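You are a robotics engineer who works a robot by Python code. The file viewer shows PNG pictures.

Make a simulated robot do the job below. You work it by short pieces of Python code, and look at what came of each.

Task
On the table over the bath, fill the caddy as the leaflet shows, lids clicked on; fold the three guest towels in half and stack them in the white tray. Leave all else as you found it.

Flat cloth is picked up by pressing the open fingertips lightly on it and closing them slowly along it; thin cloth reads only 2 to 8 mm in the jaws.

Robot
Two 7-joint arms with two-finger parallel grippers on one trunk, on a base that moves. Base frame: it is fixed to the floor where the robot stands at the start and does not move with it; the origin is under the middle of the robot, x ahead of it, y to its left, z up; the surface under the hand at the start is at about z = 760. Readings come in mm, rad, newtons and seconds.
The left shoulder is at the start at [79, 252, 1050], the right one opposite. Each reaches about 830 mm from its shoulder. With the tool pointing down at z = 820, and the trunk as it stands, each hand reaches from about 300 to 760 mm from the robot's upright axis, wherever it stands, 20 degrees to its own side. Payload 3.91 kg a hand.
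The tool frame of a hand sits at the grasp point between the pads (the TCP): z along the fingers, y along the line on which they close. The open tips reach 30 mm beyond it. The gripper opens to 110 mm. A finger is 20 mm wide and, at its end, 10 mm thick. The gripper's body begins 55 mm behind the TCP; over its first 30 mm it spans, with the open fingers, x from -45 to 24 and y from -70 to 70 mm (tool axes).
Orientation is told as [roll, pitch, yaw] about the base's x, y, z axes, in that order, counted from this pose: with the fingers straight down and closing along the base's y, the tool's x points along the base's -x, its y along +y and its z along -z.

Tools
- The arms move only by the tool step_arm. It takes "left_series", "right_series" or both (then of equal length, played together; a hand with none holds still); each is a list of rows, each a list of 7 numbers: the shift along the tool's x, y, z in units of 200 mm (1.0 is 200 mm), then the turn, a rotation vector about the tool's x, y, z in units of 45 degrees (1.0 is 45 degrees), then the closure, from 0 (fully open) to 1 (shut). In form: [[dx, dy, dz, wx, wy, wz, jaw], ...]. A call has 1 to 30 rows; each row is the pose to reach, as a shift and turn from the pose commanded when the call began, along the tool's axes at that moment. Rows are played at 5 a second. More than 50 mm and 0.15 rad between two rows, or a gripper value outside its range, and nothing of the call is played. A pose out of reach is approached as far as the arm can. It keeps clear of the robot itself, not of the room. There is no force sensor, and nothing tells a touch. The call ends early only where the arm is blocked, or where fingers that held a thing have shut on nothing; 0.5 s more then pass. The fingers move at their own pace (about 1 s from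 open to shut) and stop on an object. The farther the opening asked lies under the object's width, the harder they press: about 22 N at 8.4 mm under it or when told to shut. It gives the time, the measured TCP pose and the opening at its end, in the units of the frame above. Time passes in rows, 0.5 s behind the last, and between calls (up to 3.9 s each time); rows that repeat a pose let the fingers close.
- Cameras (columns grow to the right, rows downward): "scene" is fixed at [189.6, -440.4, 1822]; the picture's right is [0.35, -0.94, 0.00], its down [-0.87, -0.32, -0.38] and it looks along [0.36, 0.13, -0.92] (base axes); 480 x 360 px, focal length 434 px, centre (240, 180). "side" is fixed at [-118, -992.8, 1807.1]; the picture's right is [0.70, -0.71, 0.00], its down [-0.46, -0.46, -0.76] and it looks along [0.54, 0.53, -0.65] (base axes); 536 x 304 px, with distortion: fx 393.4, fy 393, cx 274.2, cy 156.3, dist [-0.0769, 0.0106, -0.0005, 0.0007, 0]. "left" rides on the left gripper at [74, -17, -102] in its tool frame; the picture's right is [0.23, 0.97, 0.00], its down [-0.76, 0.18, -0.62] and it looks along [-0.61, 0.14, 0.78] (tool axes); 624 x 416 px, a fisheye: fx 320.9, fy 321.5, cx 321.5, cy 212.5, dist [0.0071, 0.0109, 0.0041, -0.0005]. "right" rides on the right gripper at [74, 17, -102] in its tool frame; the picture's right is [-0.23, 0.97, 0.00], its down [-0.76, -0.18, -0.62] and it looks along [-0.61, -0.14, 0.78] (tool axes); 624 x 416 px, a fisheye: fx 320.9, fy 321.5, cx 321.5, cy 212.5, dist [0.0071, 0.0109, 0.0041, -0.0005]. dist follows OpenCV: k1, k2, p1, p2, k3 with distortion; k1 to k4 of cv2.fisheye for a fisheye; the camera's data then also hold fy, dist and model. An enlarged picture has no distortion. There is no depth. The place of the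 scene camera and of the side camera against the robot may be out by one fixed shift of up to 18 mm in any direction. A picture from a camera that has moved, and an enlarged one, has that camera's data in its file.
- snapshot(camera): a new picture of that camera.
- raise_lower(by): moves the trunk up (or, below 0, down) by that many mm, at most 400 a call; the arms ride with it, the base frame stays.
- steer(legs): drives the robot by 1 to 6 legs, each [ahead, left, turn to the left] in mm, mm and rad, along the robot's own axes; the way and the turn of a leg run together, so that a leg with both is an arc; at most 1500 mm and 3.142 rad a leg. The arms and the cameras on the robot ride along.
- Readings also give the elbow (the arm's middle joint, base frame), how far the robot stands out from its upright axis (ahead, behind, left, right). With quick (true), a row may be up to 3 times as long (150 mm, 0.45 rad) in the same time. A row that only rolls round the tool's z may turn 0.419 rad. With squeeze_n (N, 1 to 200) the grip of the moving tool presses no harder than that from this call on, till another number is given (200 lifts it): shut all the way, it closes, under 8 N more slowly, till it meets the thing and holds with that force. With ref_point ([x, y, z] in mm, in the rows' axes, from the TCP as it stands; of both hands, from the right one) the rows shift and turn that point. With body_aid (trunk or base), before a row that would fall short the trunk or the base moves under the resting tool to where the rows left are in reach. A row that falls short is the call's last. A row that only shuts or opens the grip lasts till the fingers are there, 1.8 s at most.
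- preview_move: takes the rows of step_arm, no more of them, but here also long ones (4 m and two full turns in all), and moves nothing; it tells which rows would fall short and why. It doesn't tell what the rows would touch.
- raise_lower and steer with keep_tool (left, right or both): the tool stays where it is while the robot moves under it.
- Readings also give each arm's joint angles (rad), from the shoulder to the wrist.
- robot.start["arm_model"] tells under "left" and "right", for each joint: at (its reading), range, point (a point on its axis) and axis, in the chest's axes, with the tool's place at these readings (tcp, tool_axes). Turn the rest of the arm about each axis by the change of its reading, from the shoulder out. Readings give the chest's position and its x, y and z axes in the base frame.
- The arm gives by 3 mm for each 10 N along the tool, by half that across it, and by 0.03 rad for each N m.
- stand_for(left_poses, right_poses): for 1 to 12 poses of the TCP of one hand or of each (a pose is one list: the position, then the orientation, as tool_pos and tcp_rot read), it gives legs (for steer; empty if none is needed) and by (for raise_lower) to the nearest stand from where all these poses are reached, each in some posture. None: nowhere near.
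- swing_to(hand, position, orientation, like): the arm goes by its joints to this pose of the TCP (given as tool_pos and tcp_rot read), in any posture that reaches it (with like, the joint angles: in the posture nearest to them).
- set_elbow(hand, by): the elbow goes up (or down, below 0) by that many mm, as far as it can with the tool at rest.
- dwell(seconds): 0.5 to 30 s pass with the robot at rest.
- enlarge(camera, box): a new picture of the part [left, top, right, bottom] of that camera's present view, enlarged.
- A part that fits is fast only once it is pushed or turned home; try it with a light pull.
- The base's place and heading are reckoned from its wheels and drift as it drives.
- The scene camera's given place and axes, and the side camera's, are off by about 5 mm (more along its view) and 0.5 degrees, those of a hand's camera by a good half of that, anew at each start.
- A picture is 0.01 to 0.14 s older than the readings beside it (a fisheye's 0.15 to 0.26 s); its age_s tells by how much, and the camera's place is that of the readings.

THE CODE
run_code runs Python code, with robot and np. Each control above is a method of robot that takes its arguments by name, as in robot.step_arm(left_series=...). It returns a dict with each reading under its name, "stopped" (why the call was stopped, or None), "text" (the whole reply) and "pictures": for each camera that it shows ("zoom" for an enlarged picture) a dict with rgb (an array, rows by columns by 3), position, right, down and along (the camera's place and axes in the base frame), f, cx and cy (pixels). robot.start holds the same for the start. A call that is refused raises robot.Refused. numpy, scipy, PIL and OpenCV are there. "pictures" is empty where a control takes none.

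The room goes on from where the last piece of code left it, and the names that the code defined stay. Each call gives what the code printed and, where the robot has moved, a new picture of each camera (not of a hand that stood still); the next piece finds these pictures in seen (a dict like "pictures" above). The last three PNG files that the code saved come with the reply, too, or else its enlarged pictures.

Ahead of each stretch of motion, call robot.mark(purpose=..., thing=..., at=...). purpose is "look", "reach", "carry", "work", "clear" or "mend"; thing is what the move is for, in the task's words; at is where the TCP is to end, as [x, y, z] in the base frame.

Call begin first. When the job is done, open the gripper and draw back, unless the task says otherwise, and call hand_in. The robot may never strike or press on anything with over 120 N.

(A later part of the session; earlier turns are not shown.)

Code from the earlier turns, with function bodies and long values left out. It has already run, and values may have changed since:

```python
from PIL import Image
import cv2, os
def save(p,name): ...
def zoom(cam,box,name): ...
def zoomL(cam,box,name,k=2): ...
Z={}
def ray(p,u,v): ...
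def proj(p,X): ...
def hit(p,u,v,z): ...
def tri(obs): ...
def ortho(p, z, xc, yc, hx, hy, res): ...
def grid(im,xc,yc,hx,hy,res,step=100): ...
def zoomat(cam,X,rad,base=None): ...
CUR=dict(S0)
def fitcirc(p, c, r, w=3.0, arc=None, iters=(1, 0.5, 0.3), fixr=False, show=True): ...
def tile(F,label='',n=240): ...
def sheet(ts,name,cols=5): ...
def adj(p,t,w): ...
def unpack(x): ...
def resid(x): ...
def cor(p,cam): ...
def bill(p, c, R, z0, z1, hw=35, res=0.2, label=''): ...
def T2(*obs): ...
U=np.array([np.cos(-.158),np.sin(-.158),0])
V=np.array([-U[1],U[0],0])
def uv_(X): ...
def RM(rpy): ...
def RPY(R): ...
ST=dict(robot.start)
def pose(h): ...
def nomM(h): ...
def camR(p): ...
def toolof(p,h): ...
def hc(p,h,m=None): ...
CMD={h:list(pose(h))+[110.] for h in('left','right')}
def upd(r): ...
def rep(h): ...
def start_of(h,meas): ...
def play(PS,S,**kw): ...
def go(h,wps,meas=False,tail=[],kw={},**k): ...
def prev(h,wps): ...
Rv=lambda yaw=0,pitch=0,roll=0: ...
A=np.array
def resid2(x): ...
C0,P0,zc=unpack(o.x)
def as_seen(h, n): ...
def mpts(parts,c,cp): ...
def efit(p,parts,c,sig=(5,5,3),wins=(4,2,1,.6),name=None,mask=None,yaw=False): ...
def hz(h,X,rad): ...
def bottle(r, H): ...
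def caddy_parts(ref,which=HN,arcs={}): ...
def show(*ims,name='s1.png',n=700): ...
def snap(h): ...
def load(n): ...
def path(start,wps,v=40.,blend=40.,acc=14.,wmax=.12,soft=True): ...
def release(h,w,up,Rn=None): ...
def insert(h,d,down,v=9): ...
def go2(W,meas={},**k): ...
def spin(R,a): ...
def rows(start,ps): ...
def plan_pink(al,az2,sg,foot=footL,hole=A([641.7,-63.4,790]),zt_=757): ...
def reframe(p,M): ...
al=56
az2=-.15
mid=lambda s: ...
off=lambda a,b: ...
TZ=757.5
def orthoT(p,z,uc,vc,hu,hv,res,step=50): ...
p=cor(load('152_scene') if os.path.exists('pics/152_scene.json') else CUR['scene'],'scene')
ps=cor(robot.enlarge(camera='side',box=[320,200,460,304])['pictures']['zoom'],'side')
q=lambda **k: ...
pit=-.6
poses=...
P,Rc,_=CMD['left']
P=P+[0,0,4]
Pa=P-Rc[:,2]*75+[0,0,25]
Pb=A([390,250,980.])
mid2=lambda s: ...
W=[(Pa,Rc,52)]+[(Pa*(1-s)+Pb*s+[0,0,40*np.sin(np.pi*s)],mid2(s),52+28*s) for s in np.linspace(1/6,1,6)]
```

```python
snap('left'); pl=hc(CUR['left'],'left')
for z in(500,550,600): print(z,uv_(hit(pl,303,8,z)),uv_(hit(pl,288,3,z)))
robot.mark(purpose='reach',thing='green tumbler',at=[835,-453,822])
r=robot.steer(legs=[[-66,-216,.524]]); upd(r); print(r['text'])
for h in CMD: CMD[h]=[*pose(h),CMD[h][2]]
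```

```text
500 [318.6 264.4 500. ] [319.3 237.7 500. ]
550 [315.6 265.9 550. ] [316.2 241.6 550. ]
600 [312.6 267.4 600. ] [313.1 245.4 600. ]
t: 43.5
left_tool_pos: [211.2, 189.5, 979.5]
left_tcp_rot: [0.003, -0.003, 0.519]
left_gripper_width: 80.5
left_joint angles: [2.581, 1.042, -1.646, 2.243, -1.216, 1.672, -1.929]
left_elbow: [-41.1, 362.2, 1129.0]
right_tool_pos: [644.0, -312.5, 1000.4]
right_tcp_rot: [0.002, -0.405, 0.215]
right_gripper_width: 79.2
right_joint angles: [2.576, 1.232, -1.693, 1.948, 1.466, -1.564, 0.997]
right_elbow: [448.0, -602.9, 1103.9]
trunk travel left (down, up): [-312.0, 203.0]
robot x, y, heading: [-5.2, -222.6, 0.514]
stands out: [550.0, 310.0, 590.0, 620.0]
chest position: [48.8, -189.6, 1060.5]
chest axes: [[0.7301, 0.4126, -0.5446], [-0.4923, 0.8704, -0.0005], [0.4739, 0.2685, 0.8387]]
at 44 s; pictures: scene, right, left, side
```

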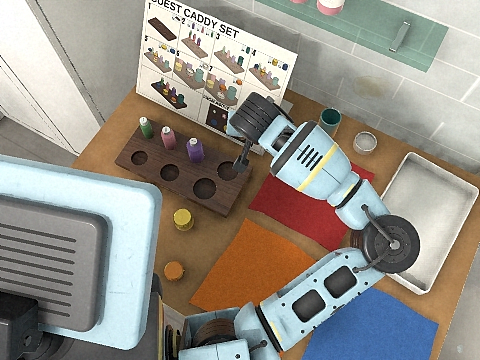

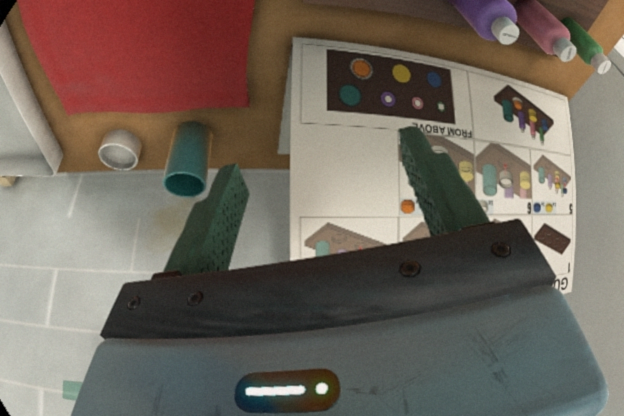

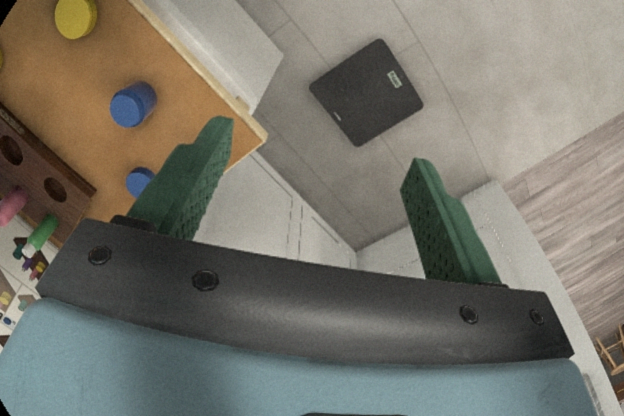

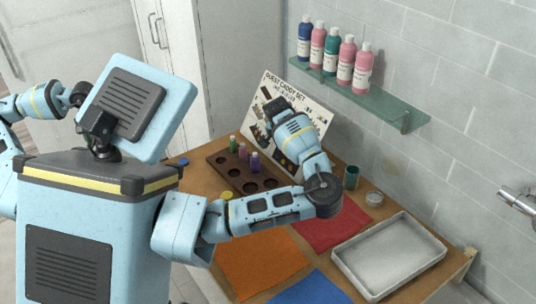

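```python
def cupP(H=85.3): return [('circ',H,27.1,(-180,175)),('sil',(6,H-4),27.1,(-1,1)),('circ',1.5,27.1,(-70,70))]
p=hz('right',[835,-453,800],70)
c,im=efit(p,cupP(),[834,-456,760],sig=(8,8,3),wins=(8,4,2,1,.6),name='cup')
Rcup=Rv(0,-.4)
Tg=A([c[0],c[1],c[2]+72])
prev('right',[(Tg+[-50,0,90],Rcup,80),(Tg+[-15,0,50],Rcup,80),(Tg,Rcup,80),(Tg+[-20,0,50],Rcup,0),(A([650,-420,890]),Rv(.1,-.4),0),(A([622,-245,880]),Rv(.2,-.4),0),(A([622,-245,840]),Rv(.2,-.4),0)])
show(im,name='s1.png')
```

```text
cup fit [839.82, -465.86, 758.99] inliers 105 / 201 yaw 0.0
every row is in reach
at 44 s; pictures: scene, side, s1.png
```

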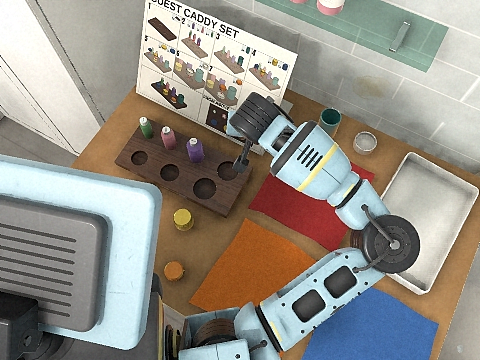

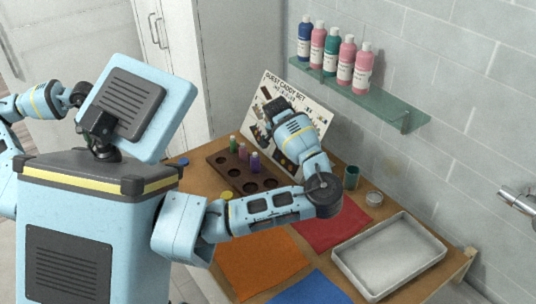

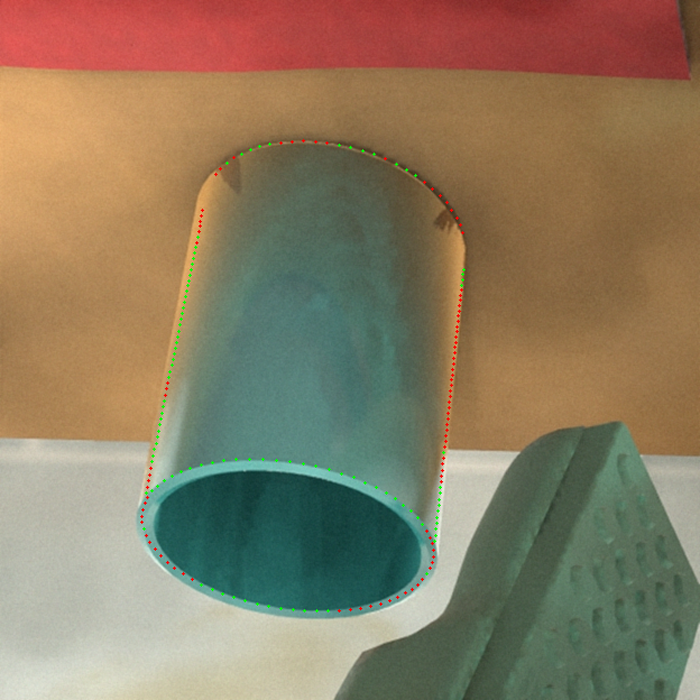

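```python
Tg=A([836,-463,833.])
r=go('right',[(Tg+[-70,0,105],Rcup,82),(Tg+[-17,0,50],Rcup,82,22)],v=40,blend=40)
T,R=snap('right'); p=hz('right',[836,-463,805],62)
c,im=efit(p,cupP(),[836,-463,762],sig=(8,8,5),wins=(4,2,1,.6),name='cup'); show(im,name='s2.png')
```

```text
right [ 819.1 -463.2  882.3] [-0.002, -0.398, 0.002] w 82.2 elbow [ 463.9 -589.1 1069.2] q [2.32, 1.2, -1.81, 1.21, 1.45, -1.18, 0.56]
cup fit [833.33, -462.91, 760.85] inliers 126 / 201 yaw 0.0
at 46 s; pictures: scene, right, side, s2.png
```

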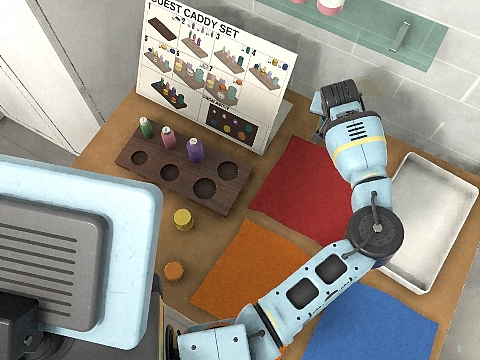

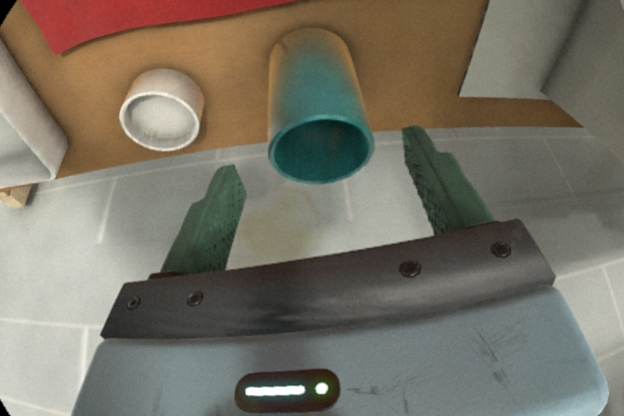

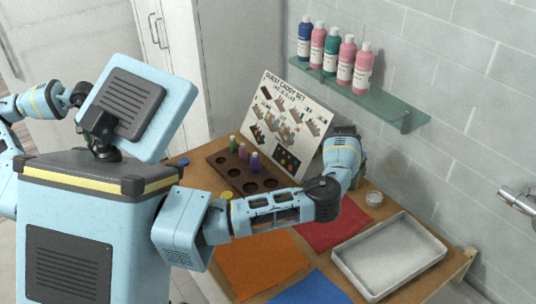

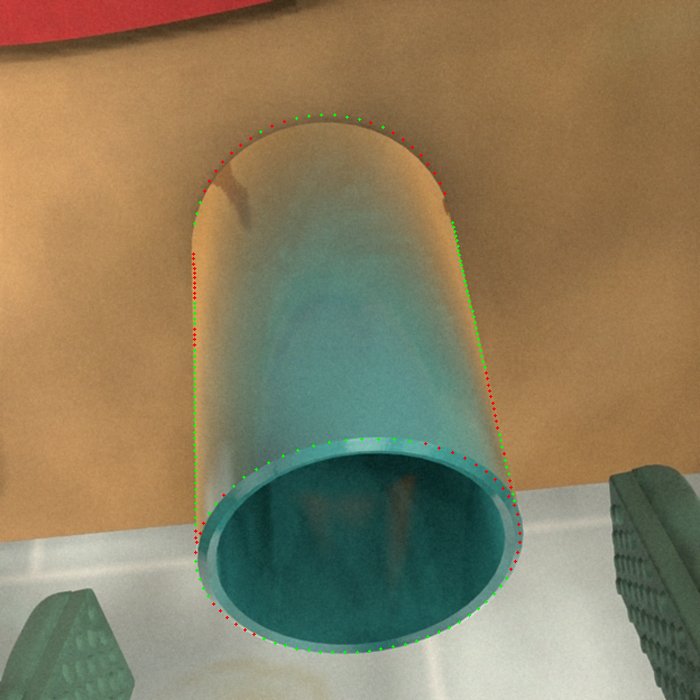

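```python
def dishP(H=27.5): return [('circ',H,29.3,(-180,175)),('sil',(4,H-2),29.3,(-1,1)),('circ',3,29.3,(-60,60))]
pd=hz('right',[829,-573,775],45); cd,imd=efit(pd,dishP(),[829,-573,762],sig=(8,8,5),wins=(4,2,1,.6),name='dish')
Tg=A([833.4,-462.9,832.])
r=go('right',[(Tg,Rcup,76)],v=22,tail=[0],soft=False)
assert 50<ST['right_gripper_width']<56
T,R=snap('right'); INH=R.T@(A([833.4,-462.9,762])-T); print(INH)
Rp=Rv(.2,-.4); B4=A([622,-249.5,783.]); Th=B4+[0,0,14]-Rp@INH
robot.mark(purpose='carry',thing='tumbler into the caddy',at=[float(v) for v in Th-[0,0,28]])
r=go('right',[(Tg+[-8,0,40],Rcup,0,25),(A([640,-430,895]),Rv(.1,-.4),0),(Th+[0,0,28],Rp,0),(Th,Rp,0,18)],v=40,blend=45)
T,R=snap('right')
p=hz('right',[590,-225,783],95)
hb,im=efit(p,caddy_parts('B4',['B4','F3','F2'],{'B4':(-55,55)}),B4,sig=(8,8,8),wins=(5,3,1.5,.8,.5),name='B4',yaw=True)
p2=hz('right',T+R@INH+[0,0,45],65)
c,im2=efit(p2,[('circ',84,27.1,(-100,100)),('sil',(6,50),27.1,(-1,1)),('circ',3,27.1,(-70,70))],T+R@INH,sig=(3,3,1),wins=(2,1,.6),name='cup'); print(R.T@(c-T))
show(imd,im,im2,name='s1.png',n=600)
```

```text
dish fit [827.14, -572.18, 763.19] inliers 120 / 125 yaw 0.0
right [ 833.7 -463.5  831.9] [-0.004, -0.4, 0.003] w 54.7 elbow [ 475.1 -572.9 1051.1] q [2.2, 1.14, -1.8, 1.1, 1.47, -1.06, 0.53]
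[26.6  1.4 64.3]
right [ 621.6 -251.3  865.8] [-0.006, -0.4, 0.199] w 54.7 elbow [ 479.  -563.9 1072.9] q [2.33, 1.11, -1.81, 2.04, 1.22, -1.35, 1.3]
B4 fit [625.79, -247.8, 778.81] inliers 57 / 167 yaw -0.0064
cup fit [620.98, -251.66, 798.17] inliers 104 / 128 yaw 0.0
[26.2  0.2 62.4]
at 51 s; pictures: scene, right, side, s1.png
```

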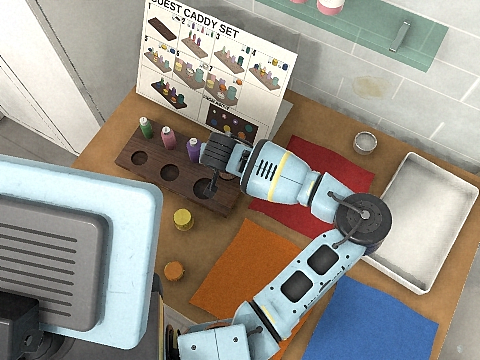

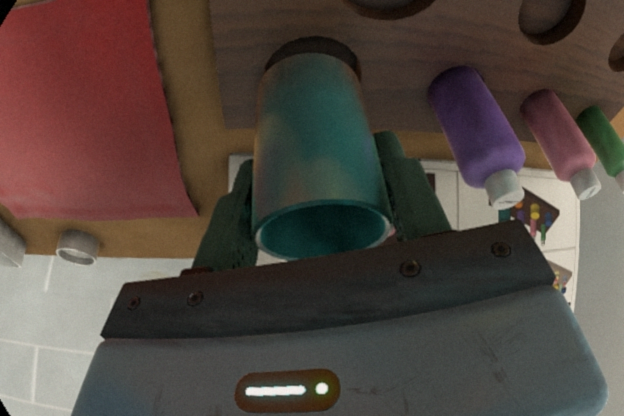

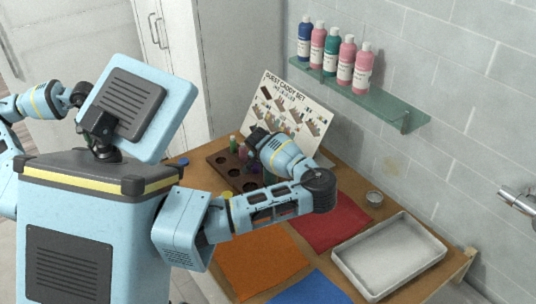

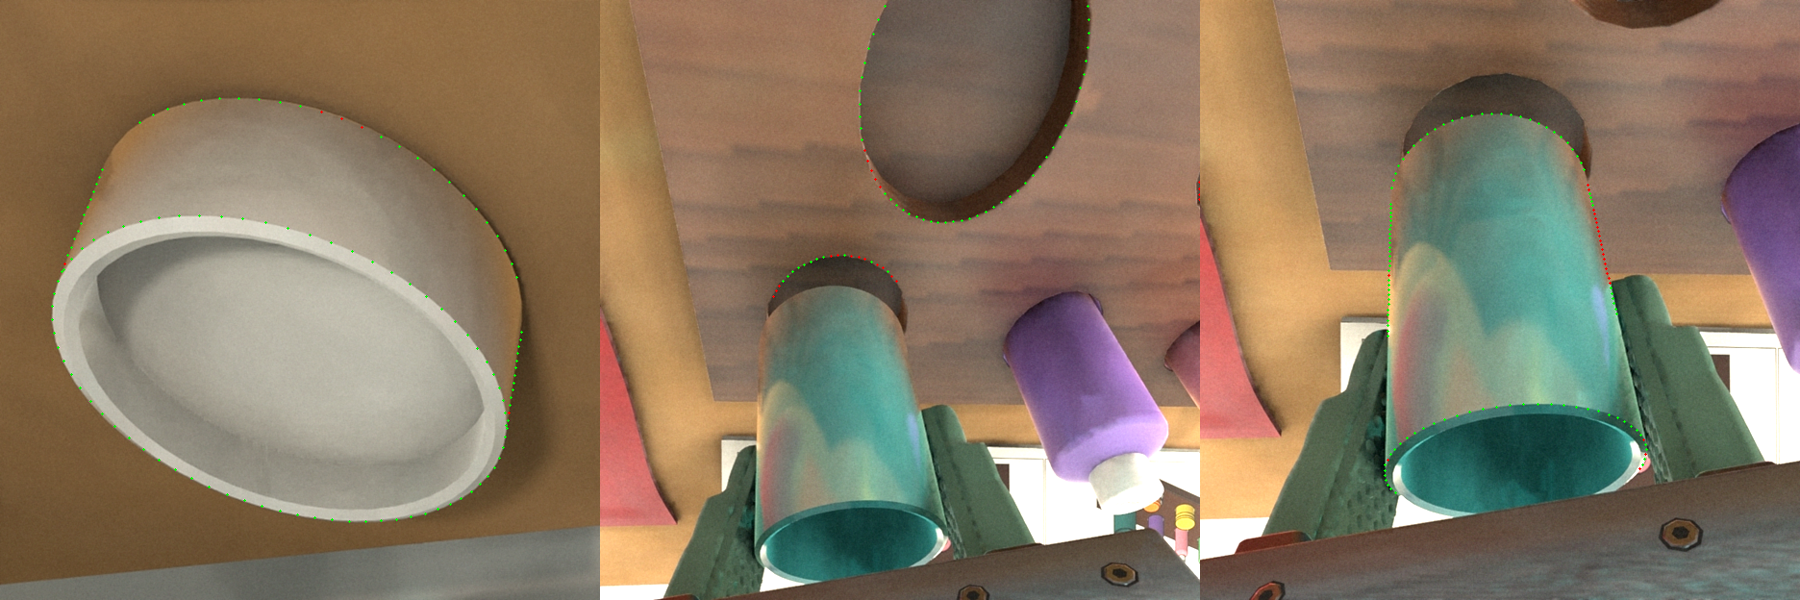

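```python
P,Rc,w=CMD['right']
r=go('right',[(P+[4.3,3.8,-14],Rc,0)],v=10)
T,R=snap('right')
def both(h,ref,others,hb,parts,INH,arc=(-55,55),rad=95,H=45,zr=65):
    T,R=snap(h)
    p=hc(CUR[h],h); ctr=hb+sum(off(o,ref) for o in others)/(len(others)+1)
    p=hz(h,ctr,rad)
    hb,im=efit(p,caddy_parts(ref,others),hb,sig=(5,5,5),wins=(3,1.5,.8,.5),name=ref+' by others',yaw=True)
    p2=hz(h,T+R@INH+[0,0,H],zr)
    c,im2=efit(p2,parts,T+R@INH,sig=(3,3,1),wins=(1.5,1,.6),name='held'); print('in hand',R.T@(c-T))
    p3=hz(h,hb,P0[ref][3]*1.5)
    h2,im3=efit(p3,[('circ',0,P0[ref][3],arc)],hb,sig=(3,3,.02),wins=(1,.6),name=ref)
    print('hole - foot',hb-c,h2-c)
    show(im,im2,im3,name='s2.png',n=600)
    return hb,c
hb,c=both('right','B4',['F3','F2'],hb+[0,0,1],[('circ',84,27.3,(-100,100)),('sil',(6,50),27.3,(-1,1)),('circ',3,27.3,(-70,70))],INH)
```

```text
right [ 626.1 -247.3  852.5] [-0.006, -0.4, 0.199] w 54.7 elbow [ 481.9 -558.1 1068. ] q [2.3, 1.09, -1.82, 2.02, 1.19, -1.32, 1.31]
B4 by others fit [627.5, -246.56, 779.54] inliers 79 / 144 yaw -0.0083
held fit [625.89, -247.55, 784.2] inliers 112 / 128 yaw 0.0
in hand [26.   0.2 62.7]
B4 fit [628.0, -247.2, 779.54] inliers 20 / 23 yaw 0.0
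hole - foot [ 1.6  1.  -4.7] [ 2.1  0.3 -4.7]
at 52 s; pictures: scene, right, side, s2.png
```

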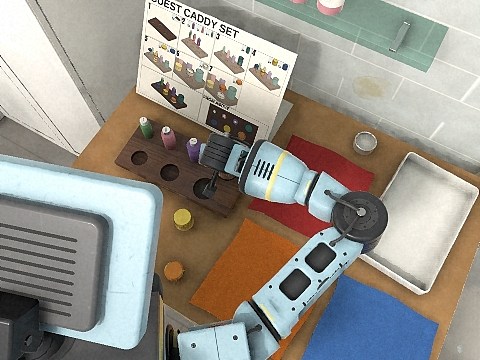

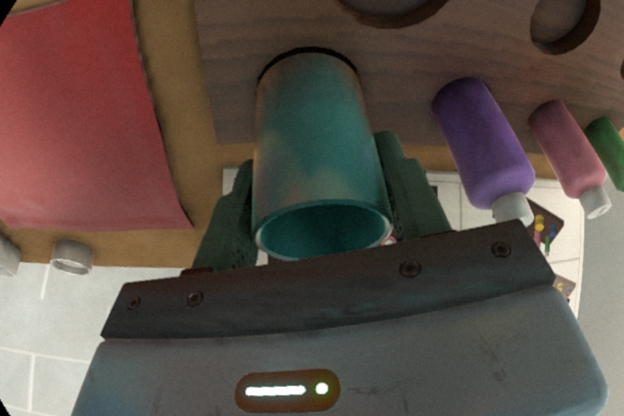

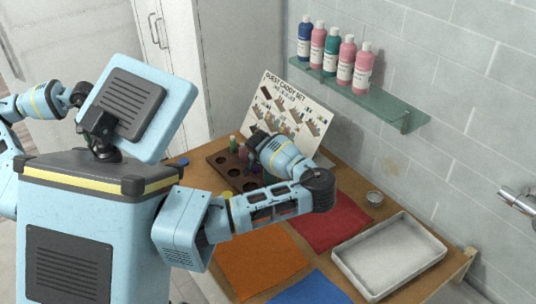

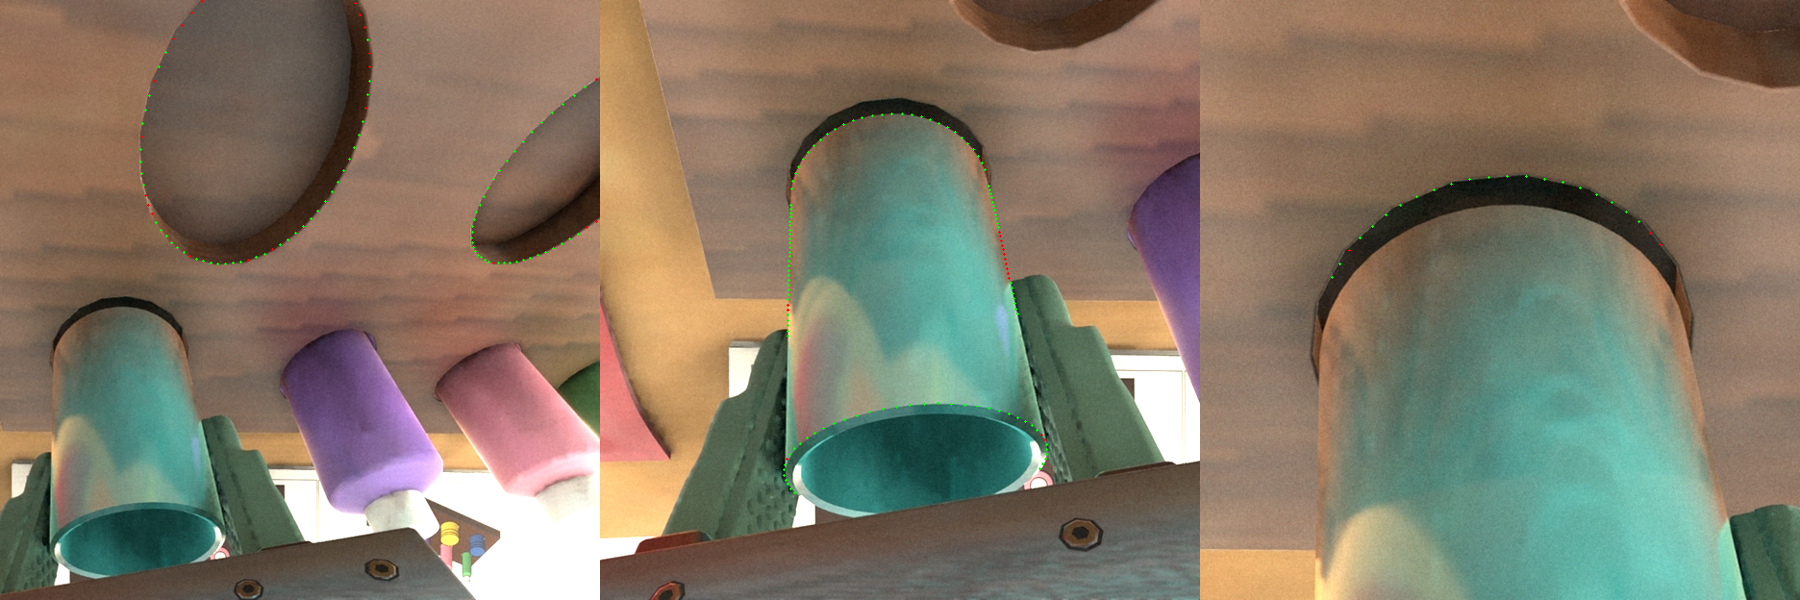

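```python
P,Rc,w=CMD['right']; P=P+[1.6,.5,0]
r=go('right',[(P-[0,0,2],Rc,0,6),(P-[0,0,19.5],Rc,0,8)],v=8,blend=1,soft=False); print(np.array(ST['right_tool_pos'])-CMD['right'][0])
T,R=snap('right'); p=hz('right',T+R@INH+[0,0,45],70); show(p['rgb'],name='s1.png')
```

```text
right [ 626.6 -246.6  838.7] [-0.009, -0.403, 0.201] w 54.7 elbow [ 484.2 -556.  1062. ] q [2.26, 1.08, -1.82, 2.01, 1.16, -1.3, 1.32]
[-1.   0.1  5.6]
at 53 s; pictures: scene, right, side, s1.png
```

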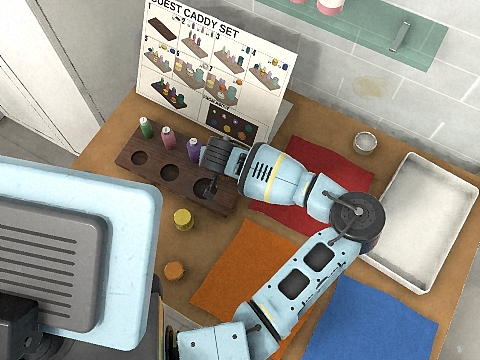

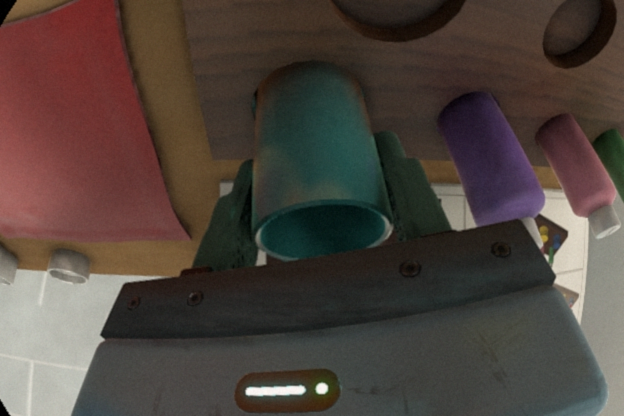

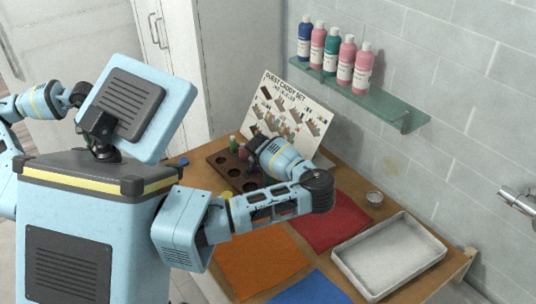

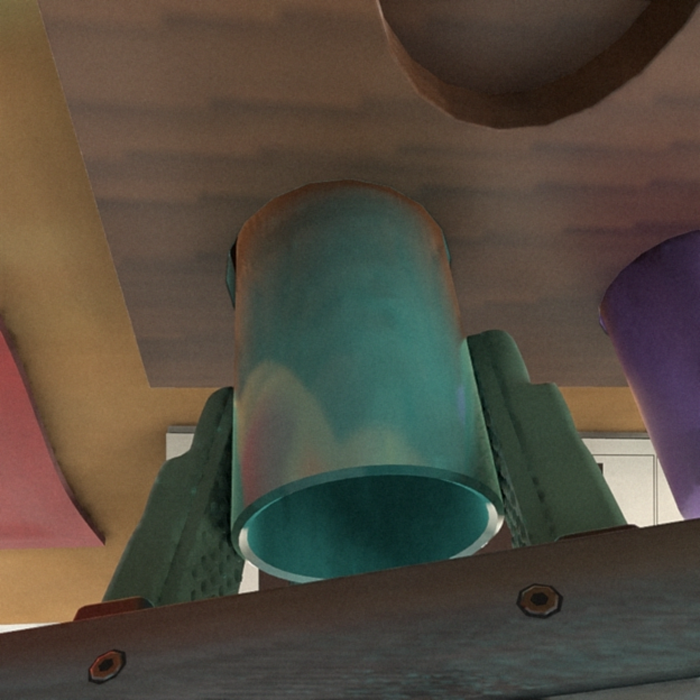

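```python
p=hz('right',[585,-190,780],100)
hb2,im=efit(p,caddy_parts('B4',['F3','F2']),hb+[0,0,2],sig=(5,5,5),wins=(3,1.5,.8,.5),name='B4',yaw=True)
print('foot',T+R@A([26,.2,62.7]),T+R@INH)
sh=hb2-P0['B4'][:3]; print(sh)
Rj=Rv(.6)
prev('right',[(A([610,-250,900.]),Rc,80),(A([460,-190,860.]),Rj,70),(A([460,-190,805.]),Rj,70),(A([568,-104,850.]),Rj,70),(A([568,-104,812.]),Rj,70),(A([372,52,860.]),Rv(.9),70),(A([372,52,805.]),Rv(.9),70),(A([579,-10,850.]),Rv(.6),70),(A([579,-10,812.]),Rv(.6),70),(A([476,107,850.]),Rv(.9),70),(A([476,107,790.]),Rv(.9),70),(A([335,-68,850.]),Rv(.9),70),(A([335,-68,790.]),Rv(.9),70),(A([334,-217,850.]),Rv(.6),70),(A([334,-217,800.]),Rv(.6),70)])
show(im,name='s2.png')
```

```text
B4 fit [627.14, -247.22, 780.13] inliers 78 / 144 yaw -0.0082
foot [ 626.6 -247.2  770.7] [ 626.5 -246.   769. ]
[ 5.6 -5.7  2. ]
right hand would fall short: row 14, 15 (row 14: joint 4 at its end (1 is at the shoulder); short by 27.0 mm and 0.052 rad; the last pose is in reach with the trunk moved by 50.0 mm; with body_aid the robot looks for a place from which the rows are in reach)
at 53 s; pictures: scene, side, s2.png
```

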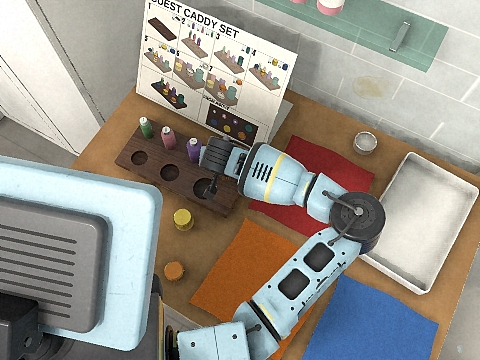

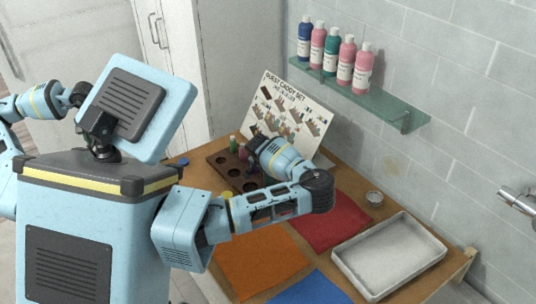

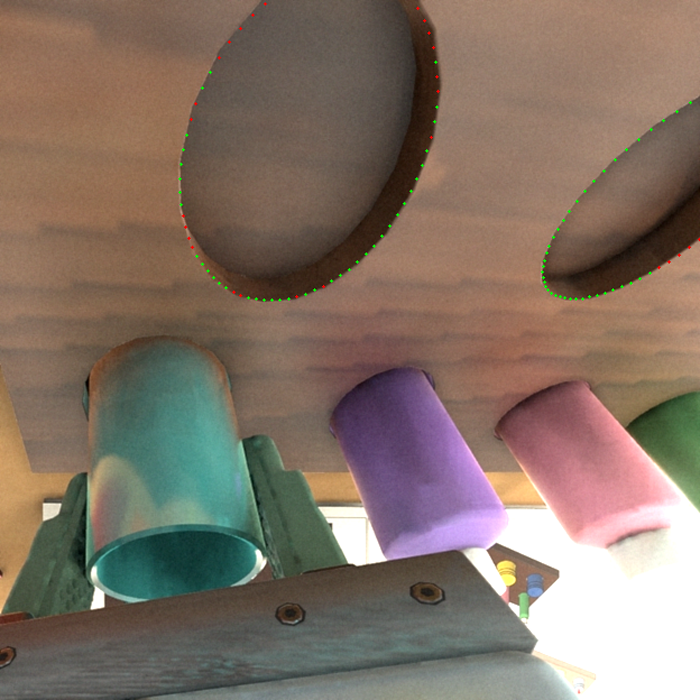

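```python
def letgo(h,w):
    P,Rc,_=CMD[h]; m=pose(h)[0]
    return play({h:[(A([P[0],P[1],max(P[2],m[2]-.5)]),Rc,w)]},{h:tuple(CMD[h])})
def jarP(r): return [('sil',(5,32),r,(-1,1)),('circ',2,r,(-65,65)),('circ',33.7,r,(-80,80)),('circ',40.6,r-2.7,(110,250))]
robot.mark(purpose='clear',thing='tumbler',at=[605,-250,905])
letgo('right',76)
robot.mark(purpose='reach',thing='yellow jar',at=[462,-189,810])
P,Rc,_=CMD['right']; Rj=Rv(-.1)
r=go('right',[(P+[-22,-4,72],Rc,76),(A([480,-195,890.]),Rv(-.05,-.05),76),(A([462,-189,845.]),Rj,74,25)],v=40,blend=30)
T,R=snap('right'); p=hz('right',[462,-189,780],48)
c,im=efit(p,jarP(24.3),[462,-189,760],sig=(8,8,5),wins=(4,2,1,.6),name='yjar'); show(im,name='s1.png')
```

```text
right [ 628.1 -247.3  837.5] [0.0, -0.401, 0.197] w 75.7 elbow [ 482.9 -557.9 1061. ] q [2.26, 1.09, -1.82, 2.01, 1.16, -1.29, 1.32]
right [ 462.1 -189.8  845.1] [-0.002, -0.002, -0.096] w 75.7 elbow [ 508.  -492.1 1073. ] q [2.28, 0.88, -1.76, 2.19, 1.58, -1.45, 1.92]
yjar fit [461.01, -187.55, 758.59] inliers 95 / 125 yaw 0.0
at 57 s; pictures: scene, right, side, s1.png
```

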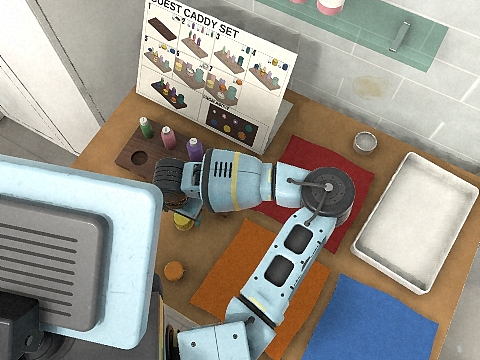

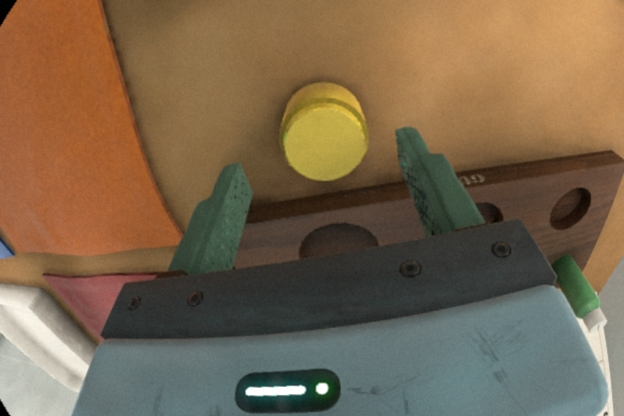

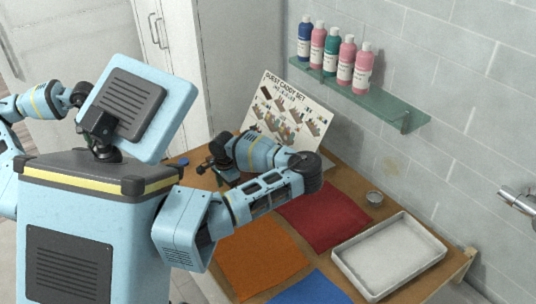

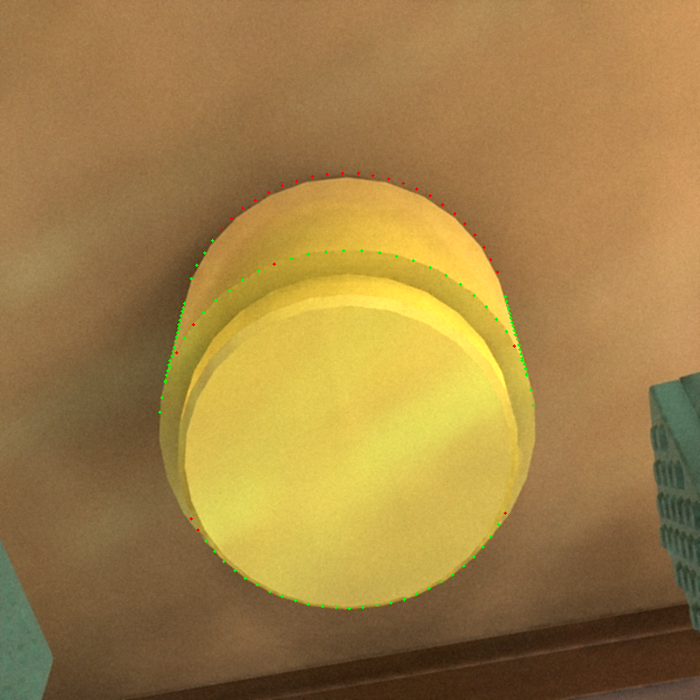

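```python
def jarP(r): return [('sil',(5,32),r,(-1,1)),('circ',3,r,(-65,65)),('circ',33,r,(-80,80)),('circ',39.9,r-2.7,(110,250))]
Tg=A([461,-187.6,809.5])
r=go('right',[(Tg,Rj,70)],v=20,tail=[0],soft=False)
assert 45<ST['right_gripper_width']<51
T,R=snap('right'); INH=R.T@(A([461,-187.6,759.3])-T); INH[1]=0; print(INH)
F2=A([569.5,-103,780.]); Th=F2+[0,0,8]-Rj@INH
robot.mark(purpose='carry',thing='yellow jar into the caddy',at=[float(v) for v in Th-[0,0,22]])
r=go('right',[(Tg+[0,0,52],Rj,0,30),(A([Th[0],Th[1],Tg[2]+52]),Rj,0),(Th,Rj,0,16)],v=38,blend=22)
hb,c=both('right','F2',['F1','F3'],F2,jarP(24.3),INH,H=20,zr=45,rad=130)
```

```text
right [ 461.  -187.8  809.6] [-0.004, -0.002, -0.105] w 47.7 elbow [ 510.9 -486.  1057.9] q [2.22, 0.86, -1.82, 2.18, 1.49, -1.39, 1.94]
[-0.5  0.  49.8]
right [ 569.7 -103.1  837.4] [-0.002, 0.002, -0.105] w 47.7 elbow [ 520.9 -405.1 1064.8] q [2.22, 0.62, -1.74, 1.62, 1.62, -1.45, 1.61]
F2 by others fit [570.46, -105.36, 781.77] inliers 104 / 144 yaw -0.006
held fit [570.16, -103.9, 788.51] inliers 113 / 125 yaw 0.0
in hand [-0.9 -0.  48.5]
F2 fit [570.46, -104.36, 781.77] inliers 23 / 23 yaw 0.0
hole - foot [ 0.3 -1.5 -6.7] [ 0.3 -0.5 -6.7]
at 61 s; pictures: scene, right, side, s2.png
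```

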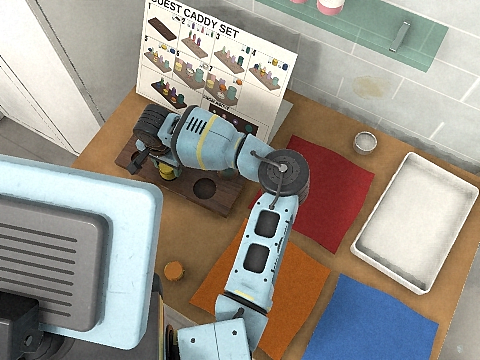

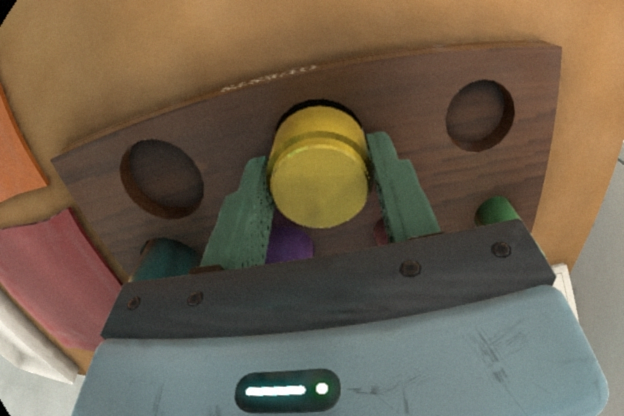

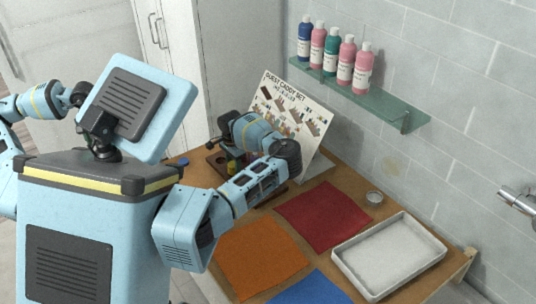

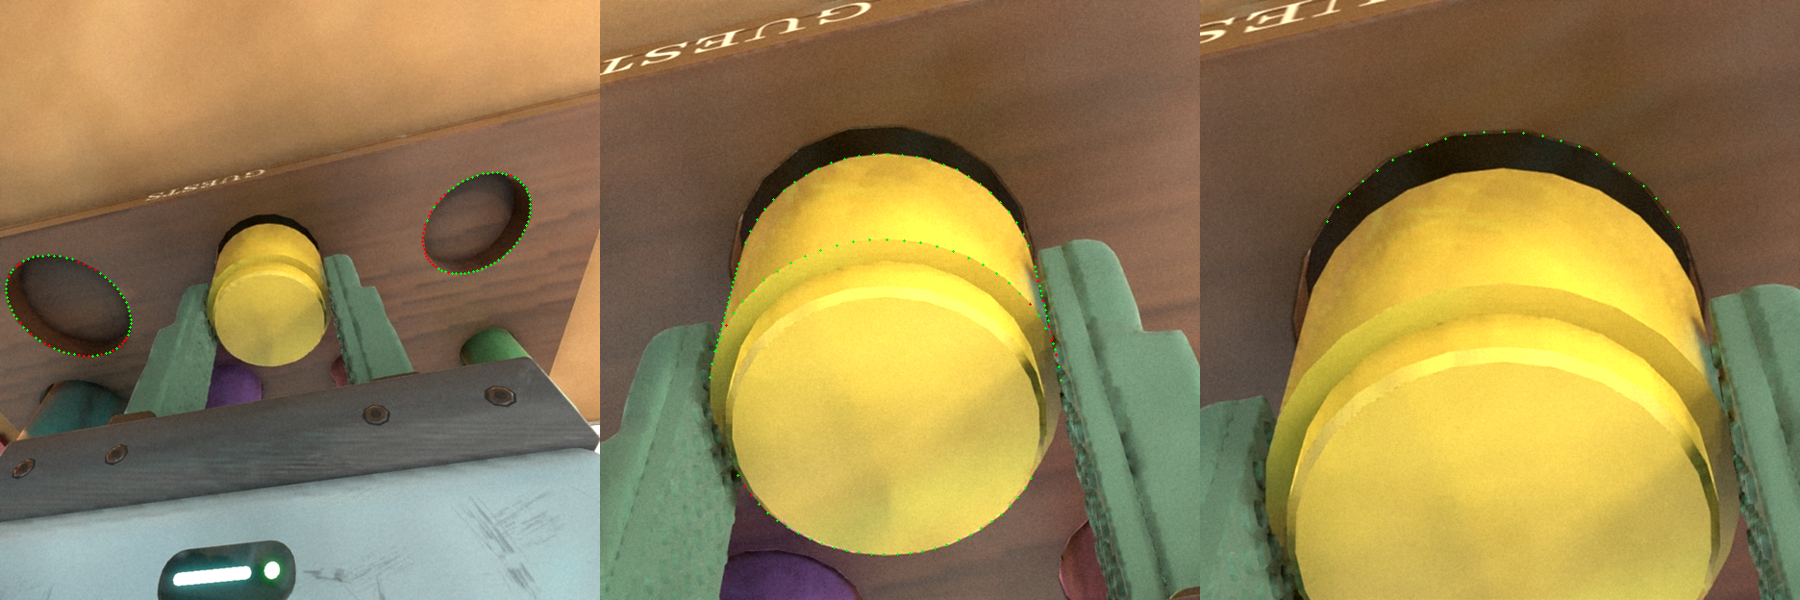

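```python
insert('right',[.3,-.6],19.5)
T,R=snap('right'); 
p=hz('right',[570,-104,780],130)
hb2,im=efit(p,caddy_parts('F2',['F1','F3']),hb,sig=(5,5,5),wins=(3,1.5,.8,.5),name='F2',yaw=True)
p2=hz('right',T+R@A([0,0,28]),45); c,im2=efit(p2,[q for q in jarP(24.3) if q[1]!=3],T+R@A([-.9,0,48.5]),sig=(3,3,2),wins=(1.5,1,.6),name='yjar'); print(c-hb2)
show(im,im2,name='s1.png')
```

```text
right [ 569.4 -103.3  819.3] [-0.003, 0.0, -0.105] w 47.7 elbow [ 522.  -403.8 1058.1] q [2.2, 0.61, -1.76, 1.61, 1.61, -1.41, 1.62]
short of aim [0.1 0.2 1. ]
F2 fit [569.98, -104.27, 782.5] inliers 83 / 144 yaw -0.0055
yjar fit [569.72, -104.15, 770.66] inliers 75 / 98 yaw 0.0
[ -0.3   0.1 -11.8]
at 62 s; pictures: scene, right, side, s1.png
```

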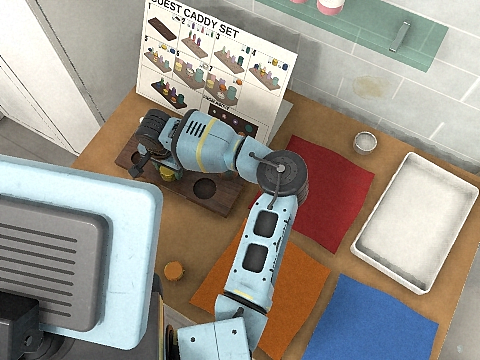

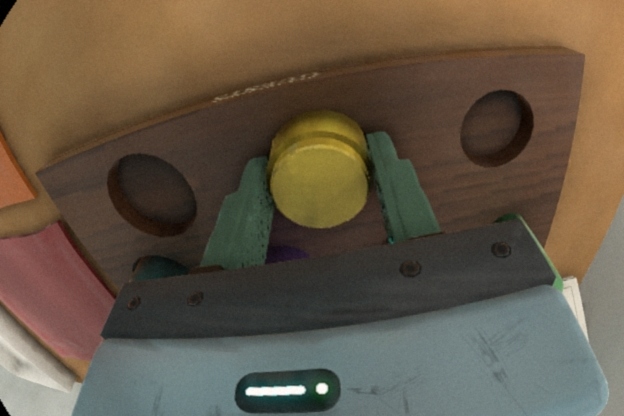

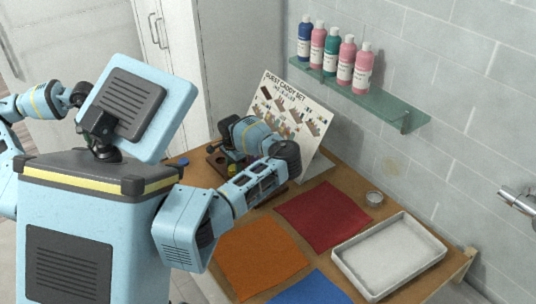

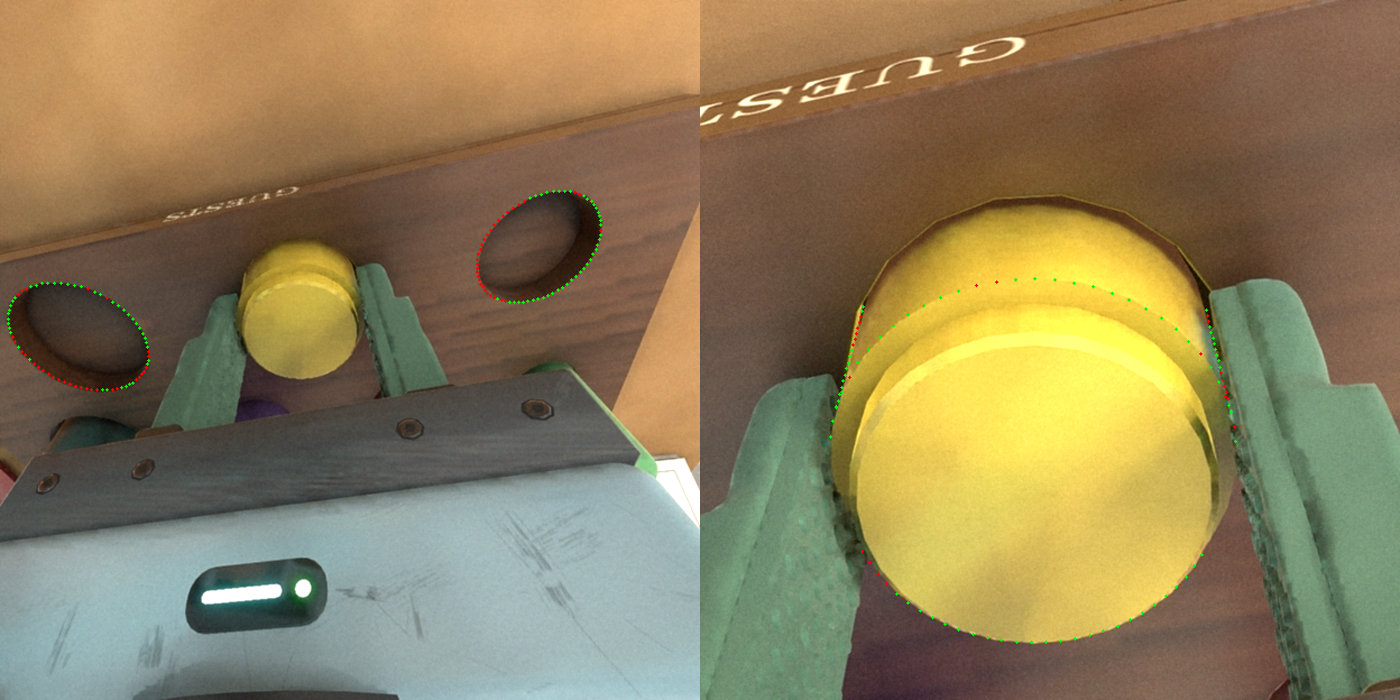

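```python
robot.mark(purpose='clear',thing='yellow jar',at=[569,-104,860])
letgo('right',68)
robot.mark(purpose='reach',thing='blue jar',at=[374,53,810])
P,Rc,_=CMD['right']; Rb=Rv(.4)
r=go('right',[(P+[0,0,50],Rc,68),(A([374,53,869.]),Rb,68),(A([374,53,846.]),Rb,68,22)],v=42,blend=24)
T,R=snap('right'); p=hz('right',[374,53,780],46)
c,im=efit(p,jarP(21.3),[374,53,760],sig=(8,8,5),wins=(5,3,2,1,.6),name='bjar'); show(im,name='s2.png')
```

```text
right [ 569.5 -103.5  818.1] [-0.003, 0.0, -0.105] w 67.7 elbow [ 522.  -403.8 1058.1] q [2.2, 0.61, -1.76, 1.61, 1.61, -1.41, 1.62]
right [374.3  53.1 845.3] [0.0, -0.002, 0.398] w 67.7 elbow [ 477.  -236.1 1070. ] q [2.21, 0.09, -1.7, 1.59, 1.64, -1.45, 1.61]
bjar fit [377.15, 55.18, 759.33] inliers 114 / 125 yaw 0.0
at 66 s; pictures: scene, right, side, s2.png
```

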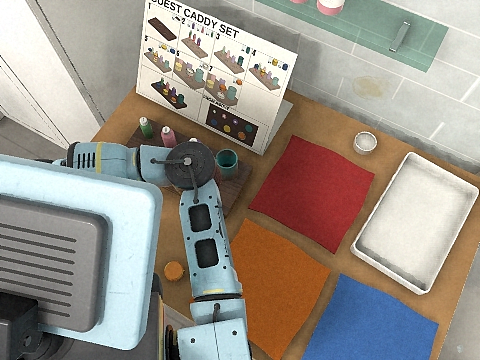

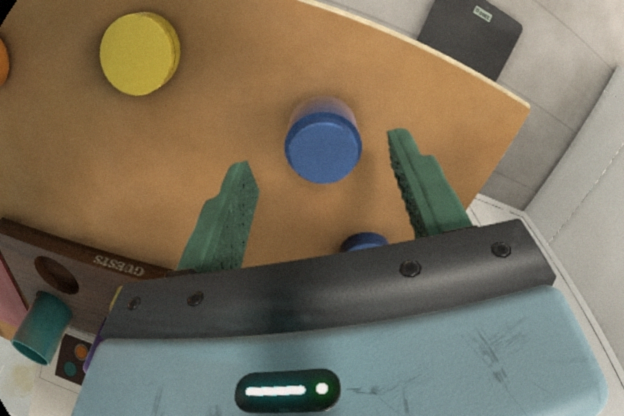

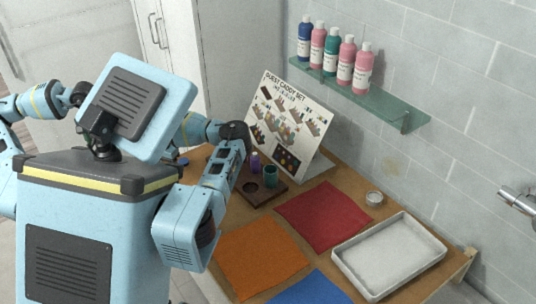

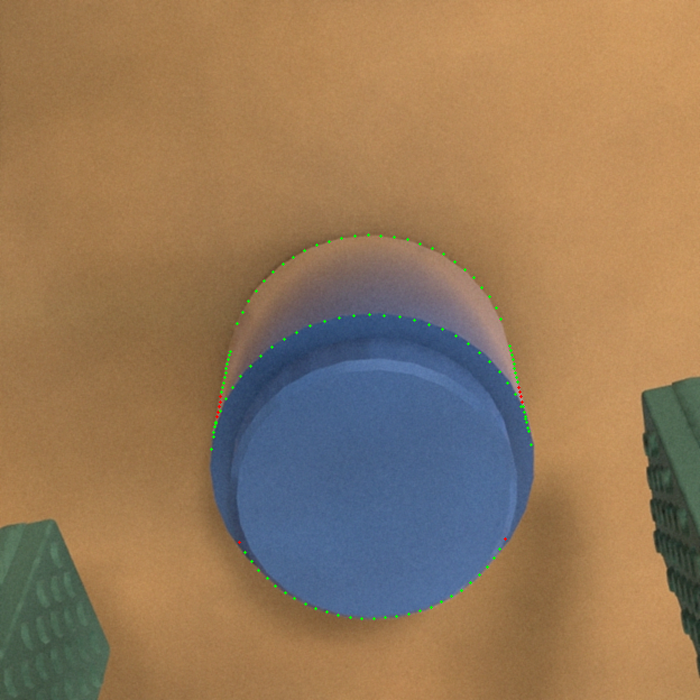

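```python
pl=hz('right',[337,-67,773],45); cyl,_=efit(pl,[('circ',0,25.15,(-180,175))],[337,-67,773],sig=(8,8,5),wins=(5,3,2,1,.5),name='ylid')
Tg=A([377.1,55.2,809.3])
r=go('right',[(Tg,Rb,64)],v=20,tail=[0],soft=False)
assert 39<ST['right_gripper_width']<45
T,R=snap('right'); INH=A([-.5,0,49.3])
Rp=Rv(0.); F1=A([582,-10.,782.5]); Th=F1+[0,0,7]-Rp@INH
robot.mark(purpose='carry',thing='blue jar into the caddy',at=[float(v) for v in Th-[0,0,20]])
r=go('right',[(Tg+[0,0,54],Rb,0,30),(A([Th[0],Th[1],Tg[2]+54]),Rp,0),(Th,Rp,0,16)],v=40,blend=24)
T,R=snap('right')
p=hz('right',[570,-110,782],130)
hb,im=efit(p,caddy_parts('F1',['F3','F1'],{'F1':(-50,50)}),F1,sig=(5,5,3),wins=(2,1.5,.8,.5),name='F1')
p2=hz('right',T+R@INH+[0,0,20],45); c,im2=efit(p2,jarP(21.3),T+R@INH,sig=(3,3,1),wins=(1.5,1,.6),name='bjar'); print(R.T@(c-T))
h2,im3=efit(p2,[('circ',0,22.5,(-60,60))],hb,sig=(3,3,.02),wins=(1,.6),name='F1'); print(h2-c)
show(im,im2,im3,name='s1.png',n=600)
```

```text
ylid fit [338.62, -63.53, 774.24] inliers 66 / 72 yaw 0.0
right [377.3  54.8 809.4] [0.0, -0.002, 0.398] w 41.8 elbow [ 476.1 -233.1 1052. ] q [2.17, 0.08, -1.75, 1.57, 1.6, -1.4, 1.6]
right [582.4 -10.9 838. ] [-0.002, 0.003, 0.002] w 41.8 elbow [ 508.9 -309.  1061. ] q [2.2, 0.32, -1.72, 1.24, 1.66, -1.46, 1.42]
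F1 fit [580.91, -10.4, 784.16] inliers 48 / 93 yaw -0.0
bjar fit [582.11, -11.39, 790.42] inliers 101 / 125 yaw 0.0
[-0.3 -0.  47.4]
F1 fit [581.89, -9.52, 784.16] inliers 25 / 25 yaw 0.0
[-0.2  1.9 -6.3]
at 70 s; pictures: scene, right, side, s1.png
```

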